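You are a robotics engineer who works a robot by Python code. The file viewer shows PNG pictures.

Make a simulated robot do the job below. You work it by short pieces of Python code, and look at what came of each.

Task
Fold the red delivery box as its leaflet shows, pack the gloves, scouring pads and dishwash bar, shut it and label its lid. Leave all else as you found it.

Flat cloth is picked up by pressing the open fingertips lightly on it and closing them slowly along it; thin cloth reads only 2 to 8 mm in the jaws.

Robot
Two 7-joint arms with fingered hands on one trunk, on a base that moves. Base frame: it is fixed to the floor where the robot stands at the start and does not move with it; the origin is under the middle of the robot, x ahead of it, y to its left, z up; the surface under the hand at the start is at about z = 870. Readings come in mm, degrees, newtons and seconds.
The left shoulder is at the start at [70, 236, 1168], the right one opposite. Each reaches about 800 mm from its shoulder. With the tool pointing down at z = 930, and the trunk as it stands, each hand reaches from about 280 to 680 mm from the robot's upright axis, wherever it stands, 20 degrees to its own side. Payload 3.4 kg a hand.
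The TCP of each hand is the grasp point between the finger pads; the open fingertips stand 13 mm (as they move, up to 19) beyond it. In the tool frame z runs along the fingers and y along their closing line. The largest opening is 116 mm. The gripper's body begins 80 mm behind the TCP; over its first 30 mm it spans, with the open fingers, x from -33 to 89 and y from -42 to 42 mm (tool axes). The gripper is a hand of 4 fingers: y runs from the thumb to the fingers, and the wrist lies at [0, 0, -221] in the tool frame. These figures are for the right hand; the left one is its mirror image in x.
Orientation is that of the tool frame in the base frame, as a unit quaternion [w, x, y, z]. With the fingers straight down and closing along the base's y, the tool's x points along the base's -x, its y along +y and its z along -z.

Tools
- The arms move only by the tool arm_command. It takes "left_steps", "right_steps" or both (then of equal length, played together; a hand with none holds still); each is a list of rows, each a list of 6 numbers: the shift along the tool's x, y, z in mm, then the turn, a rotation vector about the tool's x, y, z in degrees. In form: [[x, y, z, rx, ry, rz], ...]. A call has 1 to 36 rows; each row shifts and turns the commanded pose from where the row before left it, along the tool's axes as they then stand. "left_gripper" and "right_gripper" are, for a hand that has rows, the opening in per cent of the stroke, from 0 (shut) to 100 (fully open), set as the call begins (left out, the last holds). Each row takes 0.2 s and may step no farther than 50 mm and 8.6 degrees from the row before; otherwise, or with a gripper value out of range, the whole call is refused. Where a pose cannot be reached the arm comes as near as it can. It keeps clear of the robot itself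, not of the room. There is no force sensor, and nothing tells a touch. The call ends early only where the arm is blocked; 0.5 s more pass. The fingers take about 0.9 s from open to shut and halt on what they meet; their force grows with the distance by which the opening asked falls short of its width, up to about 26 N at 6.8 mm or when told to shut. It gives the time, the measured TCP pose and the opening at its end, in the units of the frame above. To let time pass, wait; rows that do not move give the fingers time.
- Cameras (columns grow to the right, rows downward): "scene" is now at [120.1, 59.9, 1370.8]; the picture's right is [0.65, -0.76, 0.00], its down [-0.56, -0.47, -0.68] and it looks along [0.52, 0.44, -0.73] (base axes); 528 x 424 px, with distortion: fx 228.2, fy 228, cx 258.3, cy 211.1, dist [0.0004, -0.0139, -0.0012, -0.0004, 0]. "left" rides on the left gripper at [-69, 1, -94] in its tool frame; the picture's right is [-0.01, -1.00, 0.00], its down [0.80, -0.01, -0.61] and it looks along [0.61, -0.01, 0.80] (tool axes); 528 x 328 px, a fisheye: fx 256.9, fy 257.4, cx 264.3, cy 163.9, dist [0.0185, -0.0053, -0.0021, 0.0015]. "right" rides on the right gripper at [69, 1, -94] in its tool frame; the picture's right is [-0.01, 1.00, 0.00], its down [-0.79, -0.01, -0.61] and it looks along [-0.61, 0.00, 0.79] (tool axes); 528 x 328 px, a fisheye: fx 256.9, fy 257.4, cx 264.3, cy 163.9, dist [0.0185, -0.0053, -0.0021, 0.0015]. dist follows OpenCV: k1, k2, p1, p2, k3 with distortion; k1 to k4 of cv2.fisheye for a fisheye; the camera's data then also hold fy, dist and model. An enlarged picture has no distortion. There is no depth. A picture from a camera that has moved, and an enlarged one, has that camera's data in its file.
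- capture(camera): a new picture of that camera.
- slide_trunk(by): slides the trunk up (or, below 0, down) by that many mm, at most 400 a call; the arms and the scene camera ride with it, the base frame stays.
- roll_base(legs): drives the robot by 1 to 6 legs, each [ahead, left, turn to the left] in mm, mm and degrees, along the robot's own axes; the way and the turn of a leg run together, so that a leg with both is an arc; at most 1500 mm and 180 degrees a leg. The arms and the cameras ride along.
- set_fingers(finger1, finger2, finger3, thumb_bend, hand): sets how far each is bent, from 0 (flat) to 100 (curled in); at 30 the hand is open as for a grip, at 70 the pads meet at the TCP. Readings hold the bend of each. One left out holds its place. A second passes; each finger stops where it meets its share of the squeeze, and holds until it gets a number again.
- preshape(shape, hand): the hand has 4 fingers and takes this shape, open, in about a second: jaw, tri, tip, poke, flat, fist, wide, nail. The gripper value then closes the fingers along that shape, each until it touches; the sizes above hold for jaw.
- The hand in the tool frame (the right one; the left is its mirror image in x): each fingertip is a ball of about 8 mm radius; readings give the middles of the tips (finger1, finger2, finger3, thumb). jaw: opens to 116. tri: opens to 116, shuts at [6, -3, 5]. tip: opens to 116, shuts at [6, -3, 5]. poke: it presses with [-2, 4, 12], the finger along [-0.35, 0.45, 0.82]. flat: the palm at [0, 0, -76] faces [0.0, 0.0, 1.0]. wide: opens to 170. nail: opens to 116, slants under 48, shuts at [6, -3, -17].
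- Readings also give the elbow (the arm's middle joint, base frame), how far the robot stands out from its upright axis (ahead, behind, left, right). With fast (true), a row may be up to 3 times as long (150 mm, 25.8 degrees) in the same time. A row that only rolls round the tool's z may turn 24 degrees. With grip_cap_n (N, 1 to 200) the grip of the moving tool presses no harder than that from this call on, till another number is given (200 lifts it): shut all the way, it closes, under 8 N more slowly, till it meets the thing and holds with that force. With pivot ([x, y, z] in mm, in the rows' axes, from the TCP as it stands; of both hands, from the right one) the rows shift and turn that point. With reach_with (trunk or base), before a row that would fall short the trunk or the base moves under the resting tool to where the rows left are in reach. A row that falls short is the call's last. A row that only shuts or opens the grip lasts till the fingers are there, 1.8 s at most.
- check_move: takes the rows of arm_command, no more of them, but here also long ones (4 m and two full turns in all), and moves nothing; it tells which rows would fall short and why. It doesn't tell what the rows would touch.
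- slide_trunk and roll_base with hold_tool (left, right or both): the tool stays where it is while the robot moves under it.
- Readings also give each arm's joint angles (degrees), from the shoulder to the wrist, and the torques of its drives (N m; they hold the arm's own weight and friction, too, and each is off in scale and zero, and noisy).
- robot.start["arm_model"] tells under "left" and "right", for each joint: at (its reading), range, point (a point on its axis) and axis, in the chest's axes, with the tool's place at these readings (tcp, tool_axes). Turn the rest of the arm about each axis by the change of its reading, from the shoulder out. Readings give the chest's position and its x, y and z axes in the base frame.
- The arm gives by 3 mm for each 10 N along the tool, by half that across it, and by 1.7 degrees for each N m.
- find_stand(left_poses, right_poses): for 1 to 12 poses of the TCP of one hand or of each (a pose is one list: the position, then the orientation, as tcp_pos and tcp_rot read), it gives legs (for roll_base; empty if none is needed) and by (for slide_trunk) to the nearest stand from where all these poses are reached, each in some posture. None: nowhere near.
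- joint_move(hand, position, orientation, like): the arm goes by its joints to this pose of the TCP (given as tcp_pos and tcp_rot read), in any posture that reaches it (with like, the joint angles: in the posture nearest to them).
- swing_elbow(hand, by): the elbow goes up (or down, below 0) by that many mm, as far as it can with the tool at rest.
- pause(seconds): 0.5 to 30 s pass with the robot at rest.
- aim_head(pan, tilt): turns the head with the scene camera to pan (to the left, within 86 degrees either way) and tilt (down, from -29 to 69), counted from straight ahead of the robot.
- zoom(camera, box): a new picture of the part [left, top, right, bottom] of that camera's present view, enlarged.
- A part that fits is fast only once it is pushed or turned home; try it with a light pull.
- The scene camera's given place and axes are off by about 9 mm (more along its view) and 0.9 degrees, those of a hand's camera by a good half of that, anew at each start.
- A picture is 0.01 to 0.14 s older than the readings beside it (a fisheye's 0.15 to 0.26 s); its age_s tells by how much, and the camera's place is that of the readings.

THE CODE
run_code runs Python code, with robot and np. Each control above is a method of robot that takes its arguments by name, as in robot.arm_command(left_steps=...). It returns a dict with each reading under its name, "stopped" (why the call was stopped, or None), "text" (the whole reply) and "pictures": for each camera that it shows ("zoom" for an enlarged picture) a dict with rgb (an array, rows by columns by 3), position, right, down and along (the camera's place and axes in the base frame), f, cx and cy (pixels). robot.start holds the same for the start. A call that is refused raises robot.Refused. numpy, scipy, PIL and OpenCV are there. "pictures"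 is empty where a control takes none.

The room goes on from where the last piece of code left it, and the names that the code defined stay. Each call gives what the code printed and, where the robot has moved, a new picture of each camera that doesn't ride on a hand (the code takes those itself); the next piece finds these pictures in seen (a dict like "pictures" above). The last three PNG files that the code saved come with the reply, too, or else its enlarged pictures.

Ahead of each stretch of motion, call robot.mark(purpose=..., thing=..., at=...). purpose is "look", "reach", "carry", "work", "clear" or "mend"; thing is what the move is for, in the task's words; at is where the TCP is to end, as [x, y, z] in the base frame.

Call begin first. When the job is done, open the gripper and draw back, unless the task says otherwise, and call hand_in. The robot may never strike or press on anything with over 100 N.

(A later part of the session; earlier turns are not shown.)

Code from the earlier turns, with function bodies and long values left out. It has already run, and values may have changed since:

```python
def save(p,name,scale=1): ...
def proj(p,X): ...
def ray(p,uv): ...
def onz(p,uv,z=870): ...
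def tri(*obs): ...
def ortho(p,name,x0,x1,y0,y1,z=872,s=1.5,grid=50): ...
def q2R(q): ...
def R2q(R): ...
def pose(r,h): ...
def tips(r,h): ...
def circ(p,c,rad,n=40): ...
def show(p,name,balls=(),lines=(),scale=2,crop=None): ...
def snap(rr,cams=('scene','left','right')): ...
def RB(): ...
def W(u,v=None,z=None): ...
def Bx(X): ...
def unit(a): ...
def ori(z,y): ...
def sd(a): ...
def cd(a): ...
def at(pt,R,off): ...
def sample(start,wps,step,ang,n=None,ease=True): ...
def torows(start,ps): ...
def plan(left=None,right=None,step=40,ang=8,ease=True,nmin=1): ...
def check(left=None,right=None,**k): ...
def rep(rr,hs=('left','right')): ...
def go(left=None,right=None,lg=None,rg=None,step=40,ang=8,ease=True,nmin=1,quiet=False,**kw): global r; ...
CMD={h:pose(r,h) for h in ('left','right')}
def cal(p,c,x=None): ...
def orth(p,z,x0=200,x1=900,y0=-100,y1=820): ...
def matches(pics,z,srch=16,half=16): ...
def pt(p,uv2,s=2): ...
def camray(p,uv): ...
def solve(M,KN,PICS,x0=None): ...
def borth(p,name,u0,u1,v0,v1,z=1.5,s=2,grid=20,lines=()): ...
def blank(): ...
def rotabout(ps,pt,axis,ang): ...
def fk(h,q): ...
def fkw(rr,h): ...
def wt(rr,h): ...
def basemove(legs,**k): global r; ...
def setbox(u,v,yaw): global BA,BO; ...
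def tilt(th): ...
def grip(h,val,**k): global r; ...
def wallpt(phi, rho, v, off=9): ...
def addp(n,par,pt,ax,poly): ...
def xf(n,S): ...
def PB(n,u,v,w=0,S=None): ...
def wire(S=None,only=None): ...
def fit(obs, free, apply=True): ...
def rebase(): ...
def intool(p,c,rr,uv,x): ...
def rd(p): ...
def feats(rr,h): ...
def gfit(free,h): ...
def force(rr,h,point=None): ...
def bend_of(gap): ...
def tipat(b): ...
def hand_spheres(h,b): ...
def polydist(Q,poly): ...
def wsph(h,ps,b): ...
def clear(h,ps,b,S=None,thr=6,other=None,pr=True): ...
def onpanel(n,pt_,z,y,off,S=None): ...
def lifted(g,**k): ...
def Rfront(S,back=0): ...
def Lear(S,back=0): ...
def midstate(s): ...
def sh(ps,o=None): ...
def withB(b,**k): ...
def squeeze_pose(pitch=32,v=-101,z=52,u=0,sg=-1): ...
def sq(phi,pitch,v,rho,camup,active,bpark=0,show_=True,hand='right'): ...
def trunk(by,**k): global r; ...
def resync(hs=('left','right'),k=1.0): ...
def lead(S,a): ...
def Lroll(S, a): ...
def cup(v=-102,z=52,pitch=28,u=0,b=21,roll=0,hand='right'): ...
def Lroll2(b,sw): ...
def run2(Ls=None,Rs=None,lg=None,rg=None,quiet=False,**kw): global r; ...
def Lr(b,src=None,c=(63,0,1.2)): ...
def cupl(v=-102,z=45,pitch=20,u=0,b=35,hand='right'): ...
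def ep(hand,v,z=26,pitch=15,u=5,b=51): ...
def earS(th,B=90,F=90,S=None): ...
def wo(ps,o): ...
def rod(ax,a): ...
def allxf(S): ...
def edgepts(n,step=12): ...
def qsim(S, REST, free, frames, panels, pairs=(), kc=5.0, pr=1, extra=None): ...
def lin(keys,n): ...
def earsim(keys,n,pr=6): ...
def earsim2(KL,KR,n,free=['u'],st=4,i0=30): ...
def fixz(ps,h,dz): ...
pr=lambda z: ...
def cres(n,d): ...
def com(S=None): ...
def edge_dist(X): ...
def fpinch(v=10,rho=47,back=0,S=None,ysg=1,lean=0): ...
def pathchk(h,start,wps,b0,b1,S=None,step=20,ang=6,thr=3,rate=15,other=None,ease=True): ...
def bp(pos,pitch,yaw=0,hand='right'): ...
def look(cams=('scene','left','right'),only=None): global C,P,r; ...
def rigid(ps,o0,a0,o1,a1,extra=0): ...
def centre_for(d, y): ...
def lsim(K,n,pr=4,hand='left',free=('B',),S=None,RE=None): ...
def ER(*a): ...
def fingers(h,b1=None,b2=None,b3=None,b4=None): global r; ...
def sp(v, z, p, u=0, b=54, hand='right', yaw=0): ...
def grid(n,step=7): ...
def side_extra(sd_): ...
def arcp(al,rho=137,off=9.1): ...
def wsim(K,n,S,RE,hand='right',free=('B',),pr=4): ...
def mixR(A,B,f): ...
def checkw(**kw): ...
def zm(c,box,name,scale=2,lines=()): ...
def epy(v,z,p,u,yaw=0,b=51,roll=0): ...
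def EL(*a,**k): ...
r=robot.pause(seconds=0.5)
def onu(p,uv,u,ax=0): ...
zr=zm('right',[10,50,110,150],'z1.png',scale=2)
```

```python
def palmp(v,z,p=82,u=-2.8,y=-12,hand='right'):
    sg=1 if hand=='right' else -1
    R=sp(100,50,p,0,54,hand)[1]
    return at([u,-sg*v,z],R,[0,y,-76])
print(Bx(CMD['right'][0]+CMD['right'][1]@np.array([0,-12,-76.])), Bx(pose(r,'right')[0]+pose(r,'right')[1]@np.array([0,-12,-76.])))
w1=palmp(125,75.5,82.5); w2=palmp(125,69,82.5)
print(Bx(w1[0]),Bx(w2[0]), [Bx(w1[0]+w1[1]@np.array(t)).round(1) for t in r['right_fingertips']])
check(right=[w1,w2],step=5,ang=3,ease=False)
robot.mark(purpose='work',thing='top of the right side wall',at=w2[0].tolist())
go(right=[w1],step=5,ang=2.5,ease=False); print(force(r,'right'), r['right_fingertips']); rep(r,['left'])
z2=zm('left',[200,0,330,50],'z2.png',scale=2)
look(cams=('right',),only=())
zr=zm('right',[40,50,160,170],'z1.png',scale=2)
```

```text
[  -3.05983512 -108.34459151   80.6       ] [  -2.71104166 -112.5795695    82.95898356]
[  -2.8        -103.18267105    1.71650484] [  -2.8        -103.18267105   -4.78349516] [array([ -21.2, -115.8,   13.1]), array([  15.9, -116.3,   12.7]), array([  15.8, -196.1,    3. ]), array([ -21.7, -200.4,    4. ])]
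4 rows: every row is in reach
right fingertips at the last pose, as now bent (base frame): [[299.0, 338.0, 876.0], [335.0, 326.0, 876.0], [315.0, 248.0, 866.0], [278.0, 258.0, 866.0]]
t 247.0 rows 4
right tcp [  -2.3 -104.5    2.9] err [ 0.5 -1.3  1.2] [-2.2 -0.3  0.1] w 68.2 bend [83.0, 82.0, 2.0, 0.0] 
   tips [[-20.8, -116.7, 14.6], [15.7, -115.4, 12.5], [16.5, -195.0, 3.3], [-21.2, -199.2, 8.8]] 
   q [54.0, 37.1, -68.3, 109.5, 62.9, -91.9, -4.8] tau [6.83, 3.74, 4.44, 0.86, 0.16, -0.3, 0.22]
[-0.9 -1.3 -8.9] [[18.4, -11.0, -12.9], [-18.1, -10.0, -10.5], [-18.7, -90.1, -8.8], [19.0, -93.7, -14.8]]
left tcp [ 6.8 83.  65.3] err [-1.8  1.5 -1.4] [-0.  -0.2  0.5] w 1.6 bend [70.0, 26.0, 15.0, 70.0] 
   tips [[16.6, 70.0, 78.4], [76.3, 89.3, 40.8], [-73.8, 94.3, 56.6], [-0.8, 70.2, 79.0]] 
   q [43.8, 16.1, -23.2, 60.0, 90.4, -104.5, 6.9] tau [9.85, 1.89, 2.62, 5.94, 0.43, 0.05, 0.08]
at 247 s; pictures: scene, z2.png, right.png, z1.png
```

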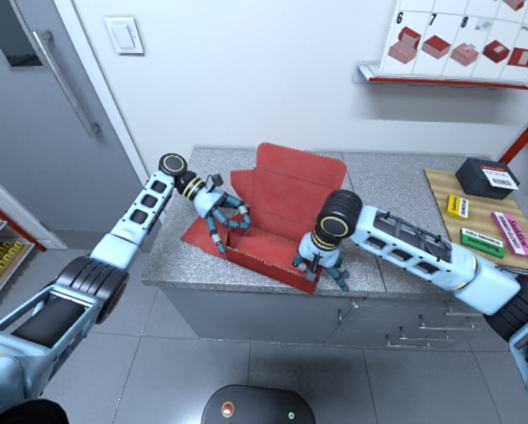

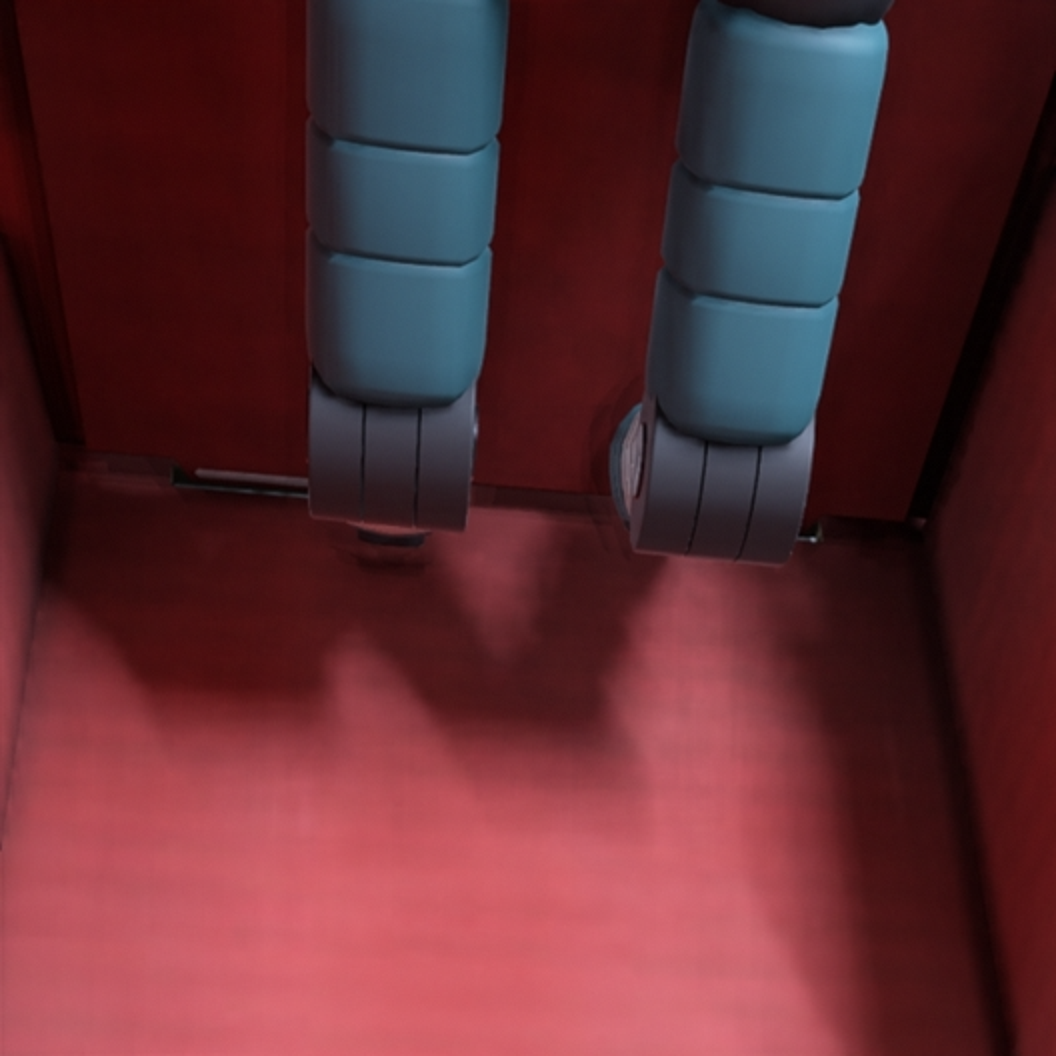

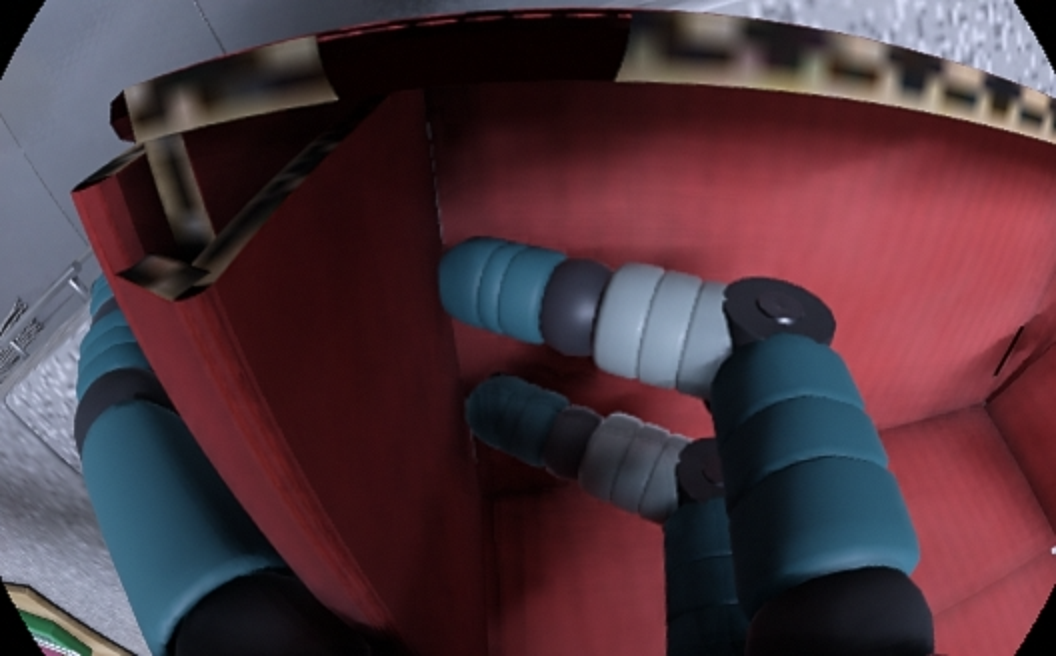

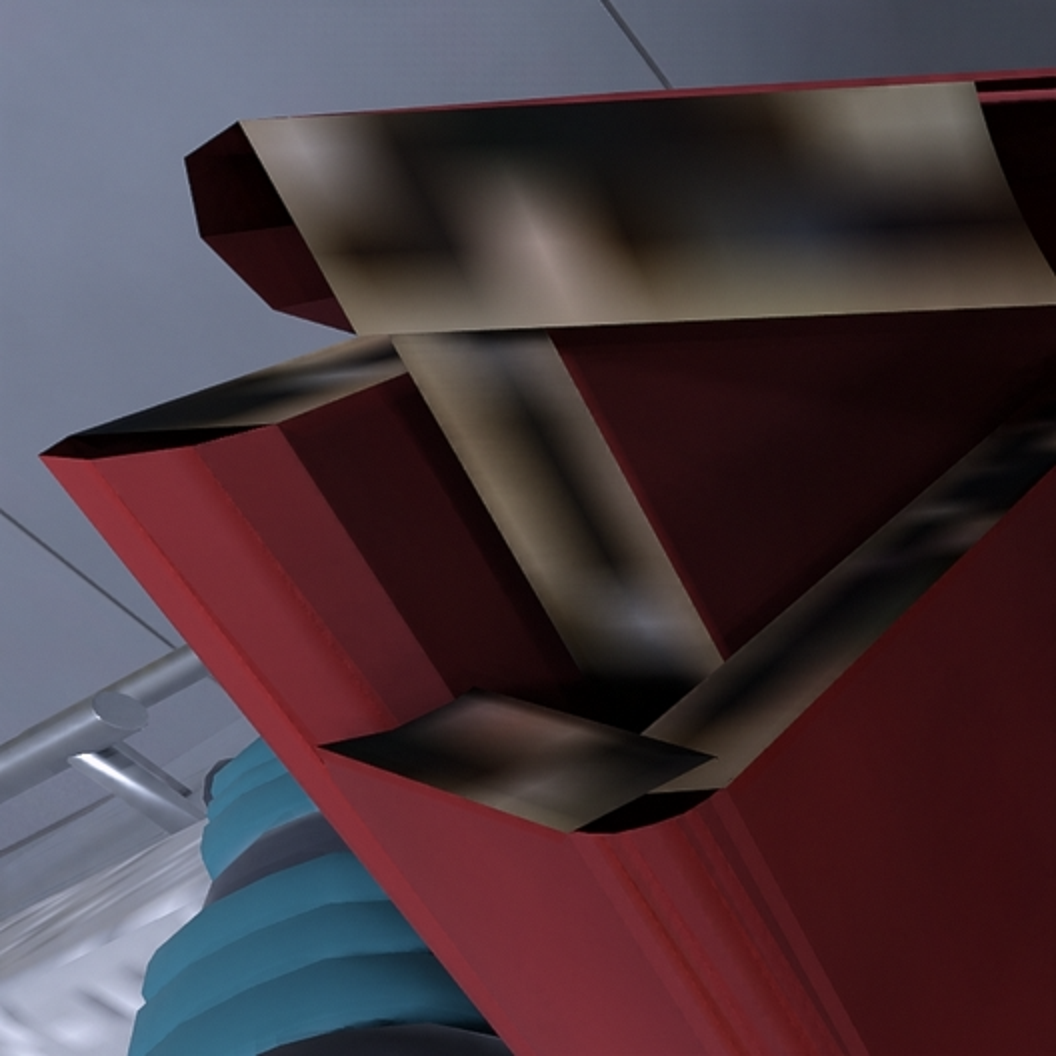

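```python
p,R=pose(r,'right')
for u0 in (-57,-58,-59,-60):
    X=[onu(zr,uv,u0) for uv in ((320,747),(572,832),(718,758),(470,688))]
    print(u0,[x.round(1).tolist() for x in X],'len',np.linalg.norm(X[0]-X[1]).round(1),'tool',[((W(x)-p)@R).round(1).tolist() for x in X[:2]])
z3=zm('scene',[290,235,360,300],'z3.png',scale=2)
```

```text
-57 [[-57.0, -136.3, 71.9], [-57.0, -129.7, 75.7], [-57.0, -128.3, 73.3], [-57.0, -134.9, 69.5]] len 7.7 tool [[54.4, -25.1, -71.9], [54.4, -18.1, -75.1]]
-58 [[-58.0, -134.3, 73.9], [-58.0, -128.3, 77.4], [-58.0, -127.0, 75.2], [-58.0, -133.1, 71.8]] len 7.0 tool [[55.4, -22.9, -73.7], [55.4, -16.6, -76.6]]
-59 [[-59.0, -132.4, 76.0], [-59.0, -126.9, 79.1], [-59.0, -125.8, 77.1], [-59.0, -131.2, 74.0]] len 6.3 tool [[56.4, -20.8, -75.6], [56.4, -15.1, -78.2]]
-60 [[-60.0, -130.4, 78.0], [-60.0, -125.5, 80.8], [-60.0, -124.5, 79.1], [-60.0, -129.4, 76.3]] len 5.6 tool [[57.4, -18.6, -77.4], [57.4, -13.5, -79.8]]
at 247 s; pictures: z3.png
```

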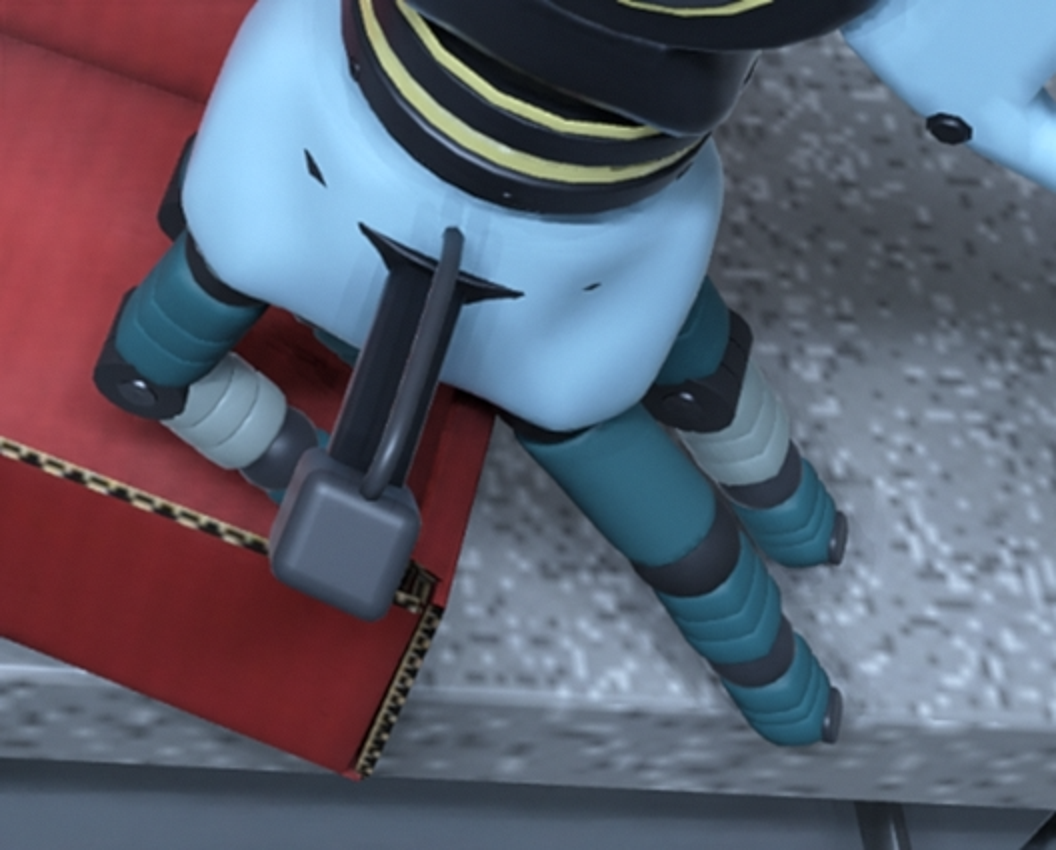

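```python
w2=palmp(126.5,68.5,82.5)
robot.mark(purpose='work',thing='top of the right side wall',at=w2[0].tolist())
go(right=[w2],step=3.5,ang=2.5,ease=False); print(force(r,'right'), r['right_fingertips']); rep(r,['left']); print([l for l in r['text'].split('\n') if not l.startswith(('left_','right_','chest','trunk','stands','head','robot'))])
z2=zm('left',[200,0,330,50],'z2.png',scale=2)
look(cams=('right',),only=())
zr=zm('right',[40,50,160,170],'z1.png',scale=2)
```

```text
t 248.3 rows 3
right tcp [  -2.4 -106.    -1. ] err [ 0.4 -1.3  4.3] [-2.7 -0.3 -0.1] w 66.7 bend [83.0, 83.0, 0.0, 0.0] 
   tips [[-20.9, -118.0, 10.8], [16.4, -118.4, 11.3], [15.9, -202.1, 4.9], [-21.4, -199.5, 2.8]] 
   q [53.7, 37.0, -68.6, 108.9, 62.7, -91.9, -5.0] tau [4.29, 3.39, 2.17, -0.83, -0.08, 0.01, 0.1]
[  0.4   0.9 -18.3] [[18.4, -11.0, -12.9], [-18.9, -11.3, -13.2], [-18.5, -95.3, -13.8], [18.8, -92.9, -11.7]]
left tcp [ 5.4 83.4 66. ] err [-3.2  1.8 -0.7] [ 0.  -0.3  0.5] w 1.6 bend [70.0, 27.0, 15.0, 70.0] 
   tips [[15.1, 70.4, 79.1], [73.1, 89.9, 42.4], [-75.0, 94.2, 56.5], [-2.3, 70.6, 79.7]] 
   q [43.9, 16.1, -23.2, 59.7, 90.4, -104.6, 6.7] tau [9.92, 0.4, 2.18, 5.47, 0.59, 0.16, 0.06]
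['clock: 248.3', "right joints allow a turn about the tool's z of: [200.0, -170.0]"]
at 248 s; pictures: scene, z2.png, right.png, z1.png
```

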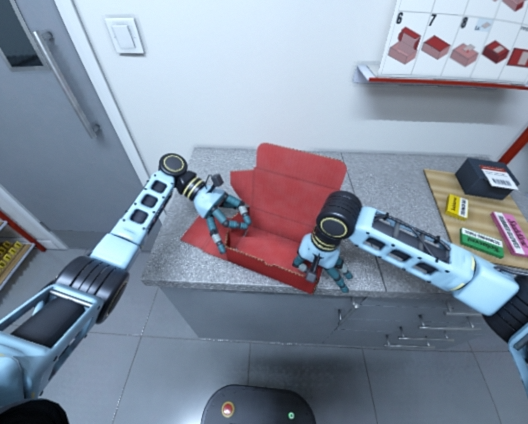

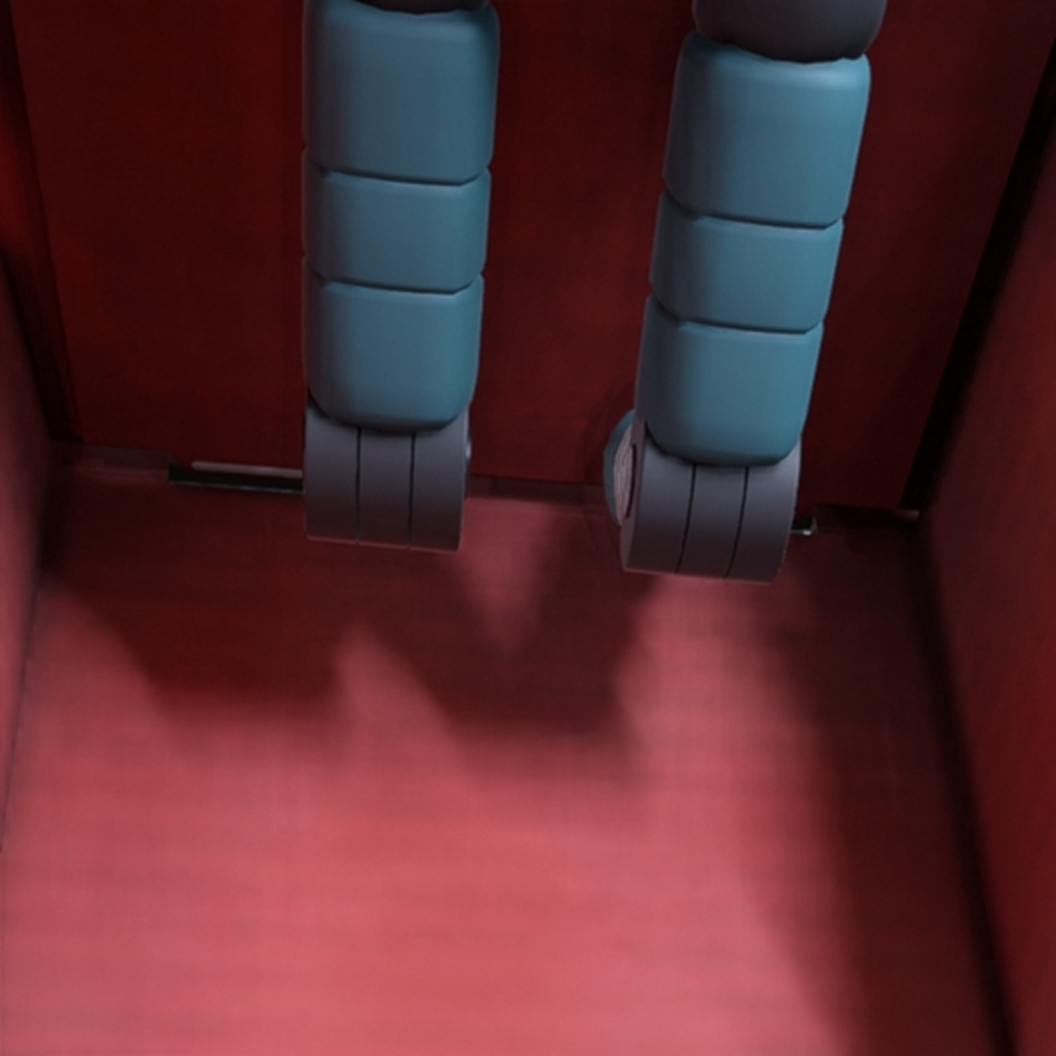

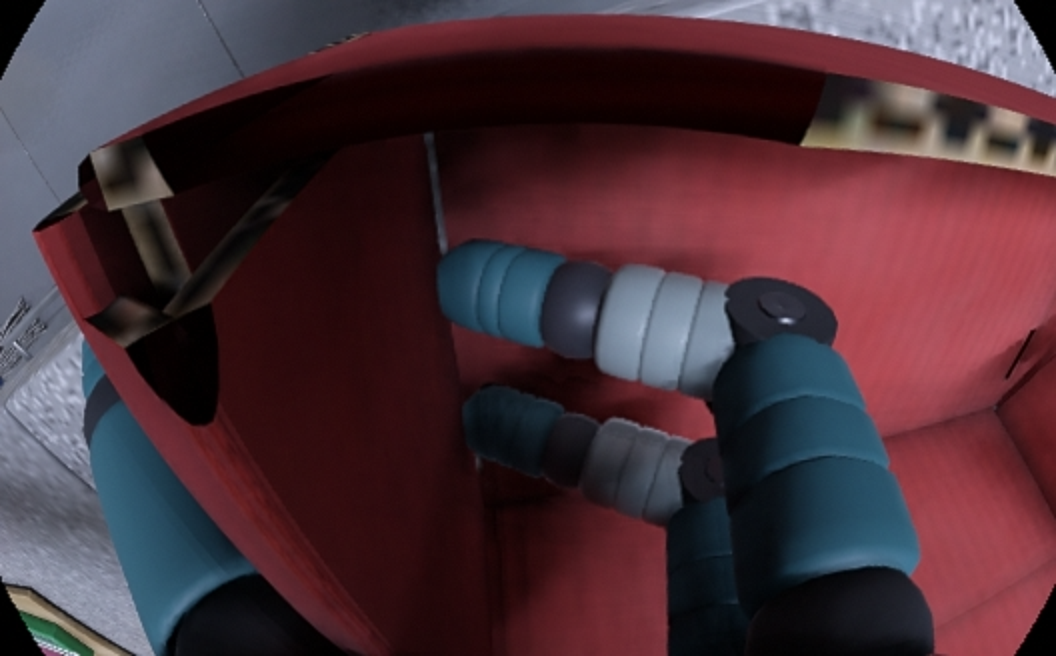

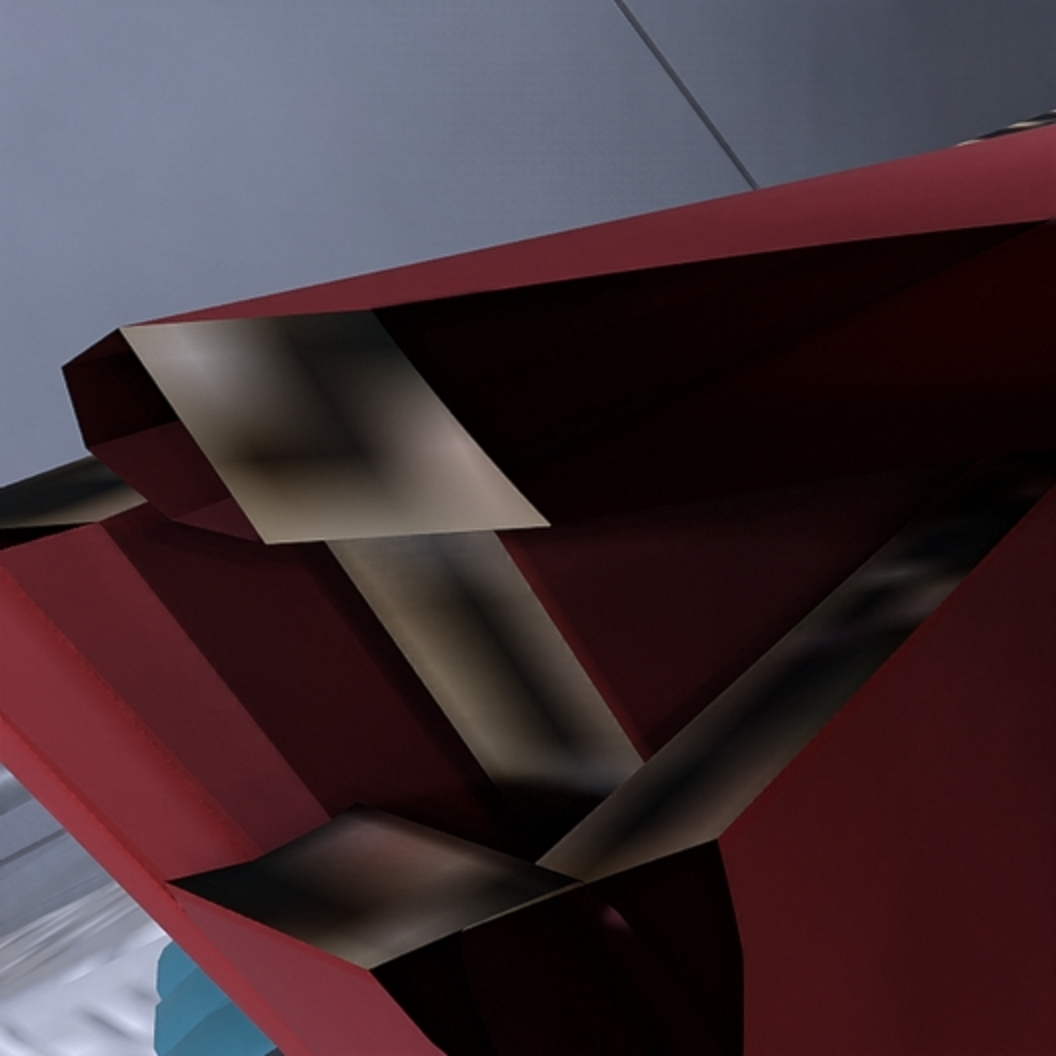

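```python
p,R=pose(r,'right')
for u0 in (-58,-58.5,-59,-60):
    X=[onu(zr,uv,u0) for uv in ((166,882),(370,968),(582,882),(355,802))]
    print(u0,[x.round(1).tolist() for x in X],'len',np.linalg.norm(X[0]-X[1]).round(1),'tool',[((W(x)-p)@R).round(1).tolist() for x in X[:2]])
z3=zm('scene',[295,245,345,290],'z3.png',scale=2)
z2=zm('left',[215,0,315,6],'z2.png',scale=2)
z1=zm('right',[100,250,300,327],'z1.png',scale=2)
```

```text
-58 [[-58.0, -132.3, 76.6], [-58.0, -128.2, 78.9], [-58.0, -126.6, 77.3], [-58.0, -131.2, 74.7]] len 4.7 tool [[55.1, -19.8, -79.8], [55.1, -15.6, -81.8]]
-58.5 [[-58.5, -131.3, 77.4], [-58.5, -127.5, 79.6], [-58.5, -126.0, 78.0], [-58.5, -130.3, 75.6]] len 4.4 tool [[55.6, -18.8, -80.6], [55.6, -14.8, -82.4]]
-59 [[-59.0, -130.3, 78.2], [-59.0, -126.7, 80.3], [-59.0, -125.3, 78.8], [-59.0, -129.4, 76.5]] len 4.2 tool [[56.1, -17.8, -81.3], [56.1, -14.0, -83.0]]
-60 [[-60.0, -128.4, 79.9], [-60.0, -125.2, 81.7], [-60.0, -124.0, 80.4], [-60.0, -127.5, 78.4]] len 3.6 tool [[57.1, -15.7, -82.8], [57.1, -12.4, -84.3]]
at 248 s; pictures: z3.png, z2.png, z1.png
```

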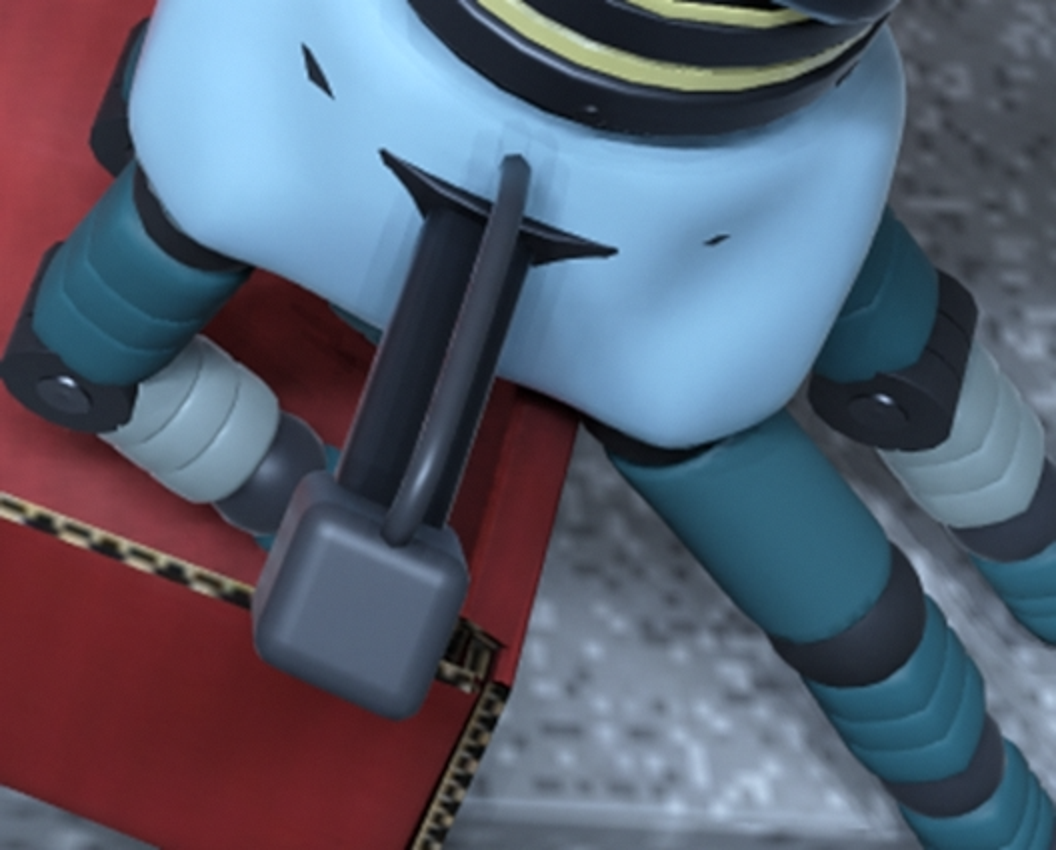

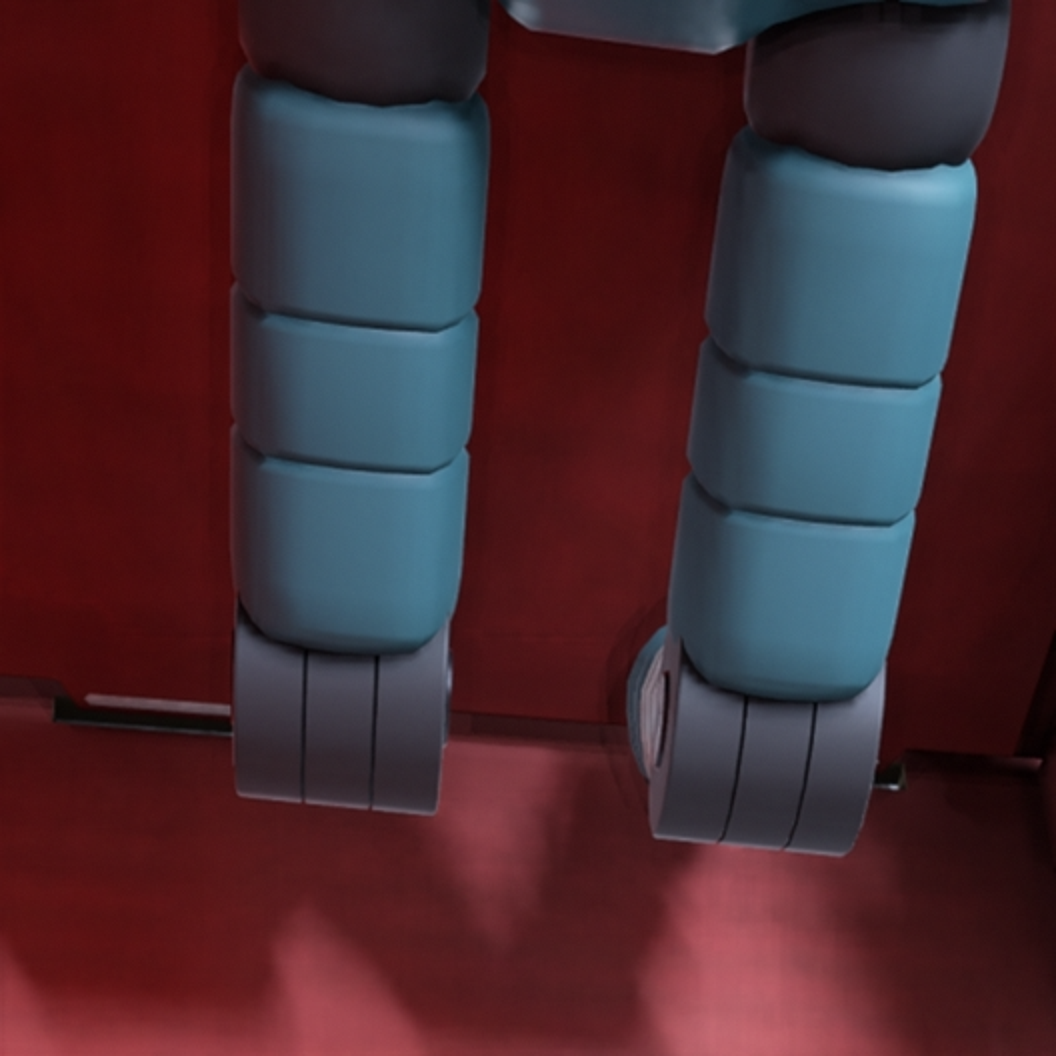

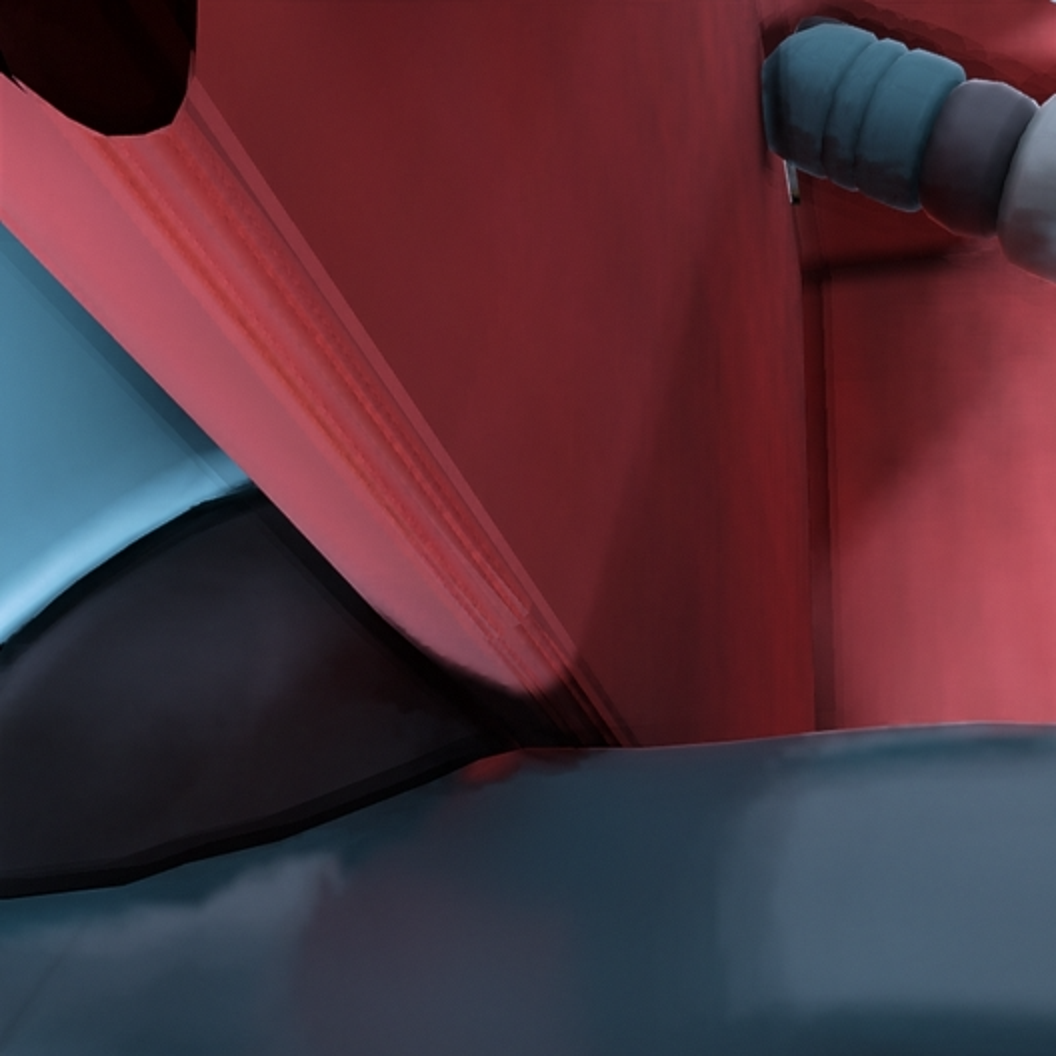

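```python
p,R=pose(r,'right')
Rt=sp(100,50,77,0,54)[1]
fin=at([-2.5,-118.0,25],Rt,[0,8,5])
a=(p+[0,0,11],CMD['right'][1])
print(Bx(a[0]),Bx(fin[0]))
check(right=[a,fin],step=10,ang=3,ease=False)
robot.mark(purpose='mend',thing='right side wall of the box',at=fin[0].tolist())
go(right=[a],step=8,ease=False,quiet=True)
go(right=[fin],rg=0,step=7,ang=3,ease=False,grip_cap_n=200); print(force(r,'right'), r['right_fingertips']); rep(r,['left'])
z2=zm('left',[200,0,330,50],'z2.png',scale=2)
look(cams=('right',),only=())
zs=zm('scene',[200,130,370,310],'z1.png',scale=2)
```

```text
[  -2.37178533 -105.98143095   10.        ] [  -2.5        -126.91971579   28.07224189]
5 rows: every row is in reach
right fingertips at the last pose, as now bent (base frame): [[293.0, 314.0, 908.0], [330.0, 305.0, 908.0], [309.0, 225.0, 892.0], [273.0, 236.0, 890.0]]
t 250.8 rows 4
right tcp [  -2.2 -127.8   27.8] err [ 0.3 -0.9 -0.3] [-0.3  0.1  0. ] w 61.9 bend [82.0, 81.0, 39.0, 36.0] 
   tips [[-21.6, -144.3, 28.4], [16.9, -141.8, 27.4], [17.3, -178.5, 9.2], [-20.9, -180.4, 10.1]] 
   q [50.9, 47.3, -62.5, 118.1, 67.5, -86.3, -7.4] tau [8.38, 3.39, 6.25, 1.44, -0.11, -0.31, 0.12]
[-0.  -1.9 -2.6] [[19.4, -15.9, -4.2], [-19.1, -13.7, -2.7], [-19.5, -53.5, 7.0], [18.7, -55.2, 5.7]]
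left tcp [ 6.9 82.4 65.4] err [-1.7  0.9 -1.3] [-0.  -0.3  0.7] w 1.6 bend [70.0, 39.0, 31.0, 70.0] 
   tips [[16.7, 69.4, 78.6], [57.4, 85.3, 40.3], [-59.3, 87.6, 52.3], [-0.8, 69.6, 79.1]] 
   q [43.7, 16.2, -23.1, 60.2, 90.4, -104.4, 6.9] tau [9.61, 1.65, 2.59, 6.19, 0.59, -0.02, 0.11]
at 251 s; pictures: scene, z2.png, right.png, z1.png
```

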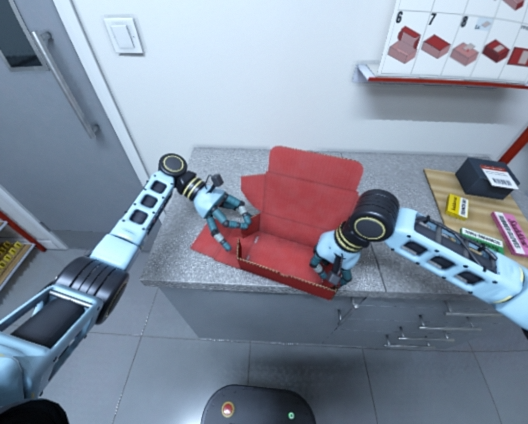

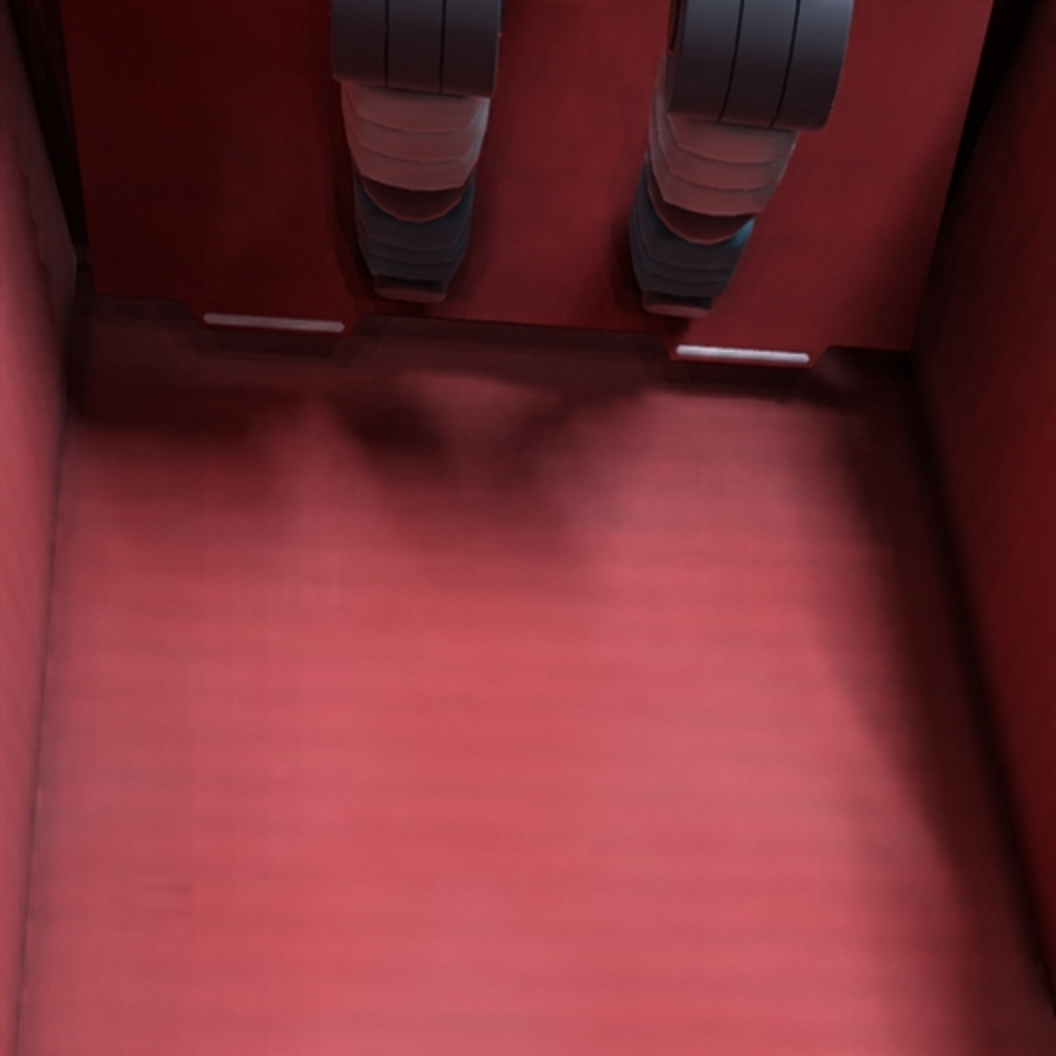

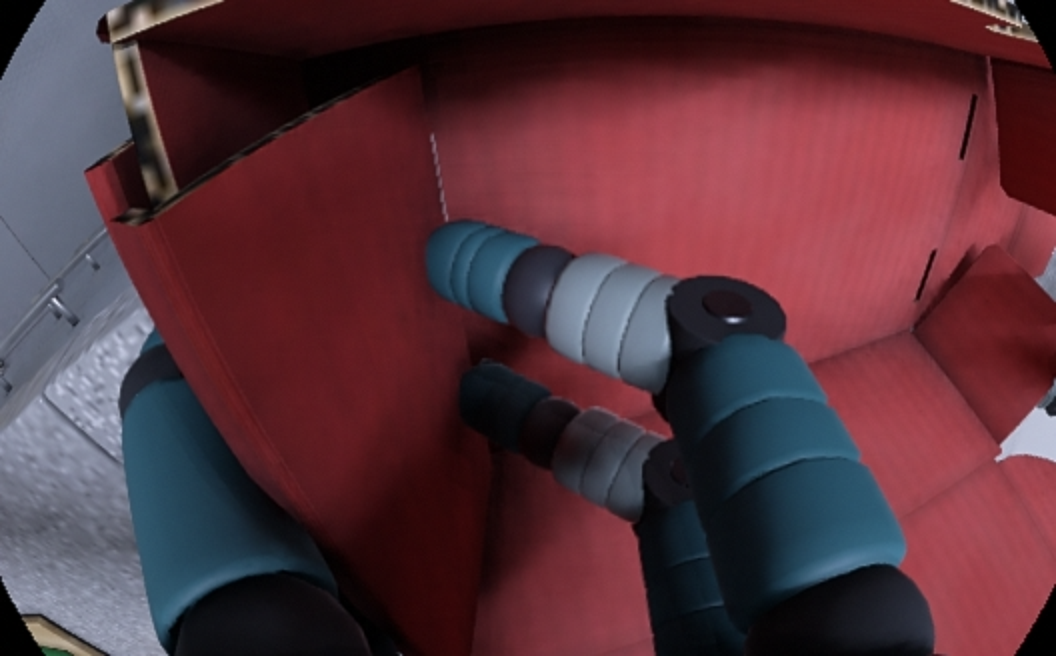

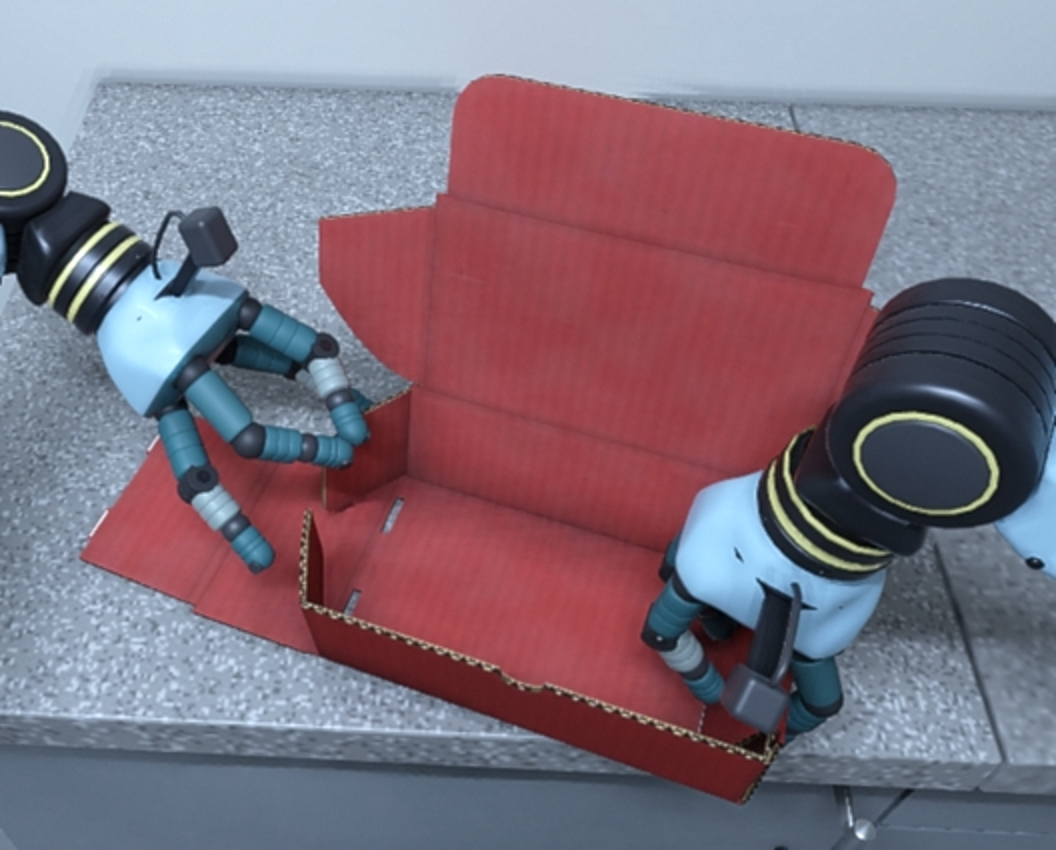

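```python
r=robot.pause(seconds=1.0); rep(r); print(force(r,'right'), r['right_fingertips'])
z2=zm('left',[200,0,330,50],'z2.png',scale=2)
look(cams=('right',),only=())
zs=zm('scene',[200,130,370,310],'z1.png',scale=2)
```

```text
left tcp [ 6.9 82.3 65.4] err [-1.7  0.8 -1.3] [-0.  -0.3  0.7] w 1.6 bend [70.0, 39.0, 31.0, 70.0] 
   tips [[16.7, 69.3, 78.6], [57.4, 85.2, 40.3], [-59.3, 87.5, 52.3], [-0.7, 69.5, 79.1]] 
   q [43.6, 16.2, -23.1, 60.3, 90.4, -104.4, 7.0] tau [9.94, 1.61, 2.49, 5.83, 0.6, -0.05, 0.06]
right tcp [  -3.  -130.3   28.4] err [-0.5 -3.4  0.3] [-0.7  0.1 -0.1] w 60.6 bend [81.0, 80.0, 40.0, 37.0] 
   tips [[-22.0, -145.3, 26.9], [16.1, -144.0, 26.3], [15.3, -178.4, 10.0], [-22.2, -181.9, 11.4]] 
   q [51.1, 47.0, -62.7, 117.9, 67.4, -86.7, -7.2] tau [9.87, 2.13, 6.87, 1.56, -0.01, 0.06, 0.09]
[-0.1 -0.5 -0.6] [[19.0, -15.0, -1.7], [-19.1, -13.8, -0.9], [-18.3, -50.9, 7.7], [19.2, -54.1, 5.7]]
at 252 s; pictures: scene, z2.png, right.png, z1.png
```

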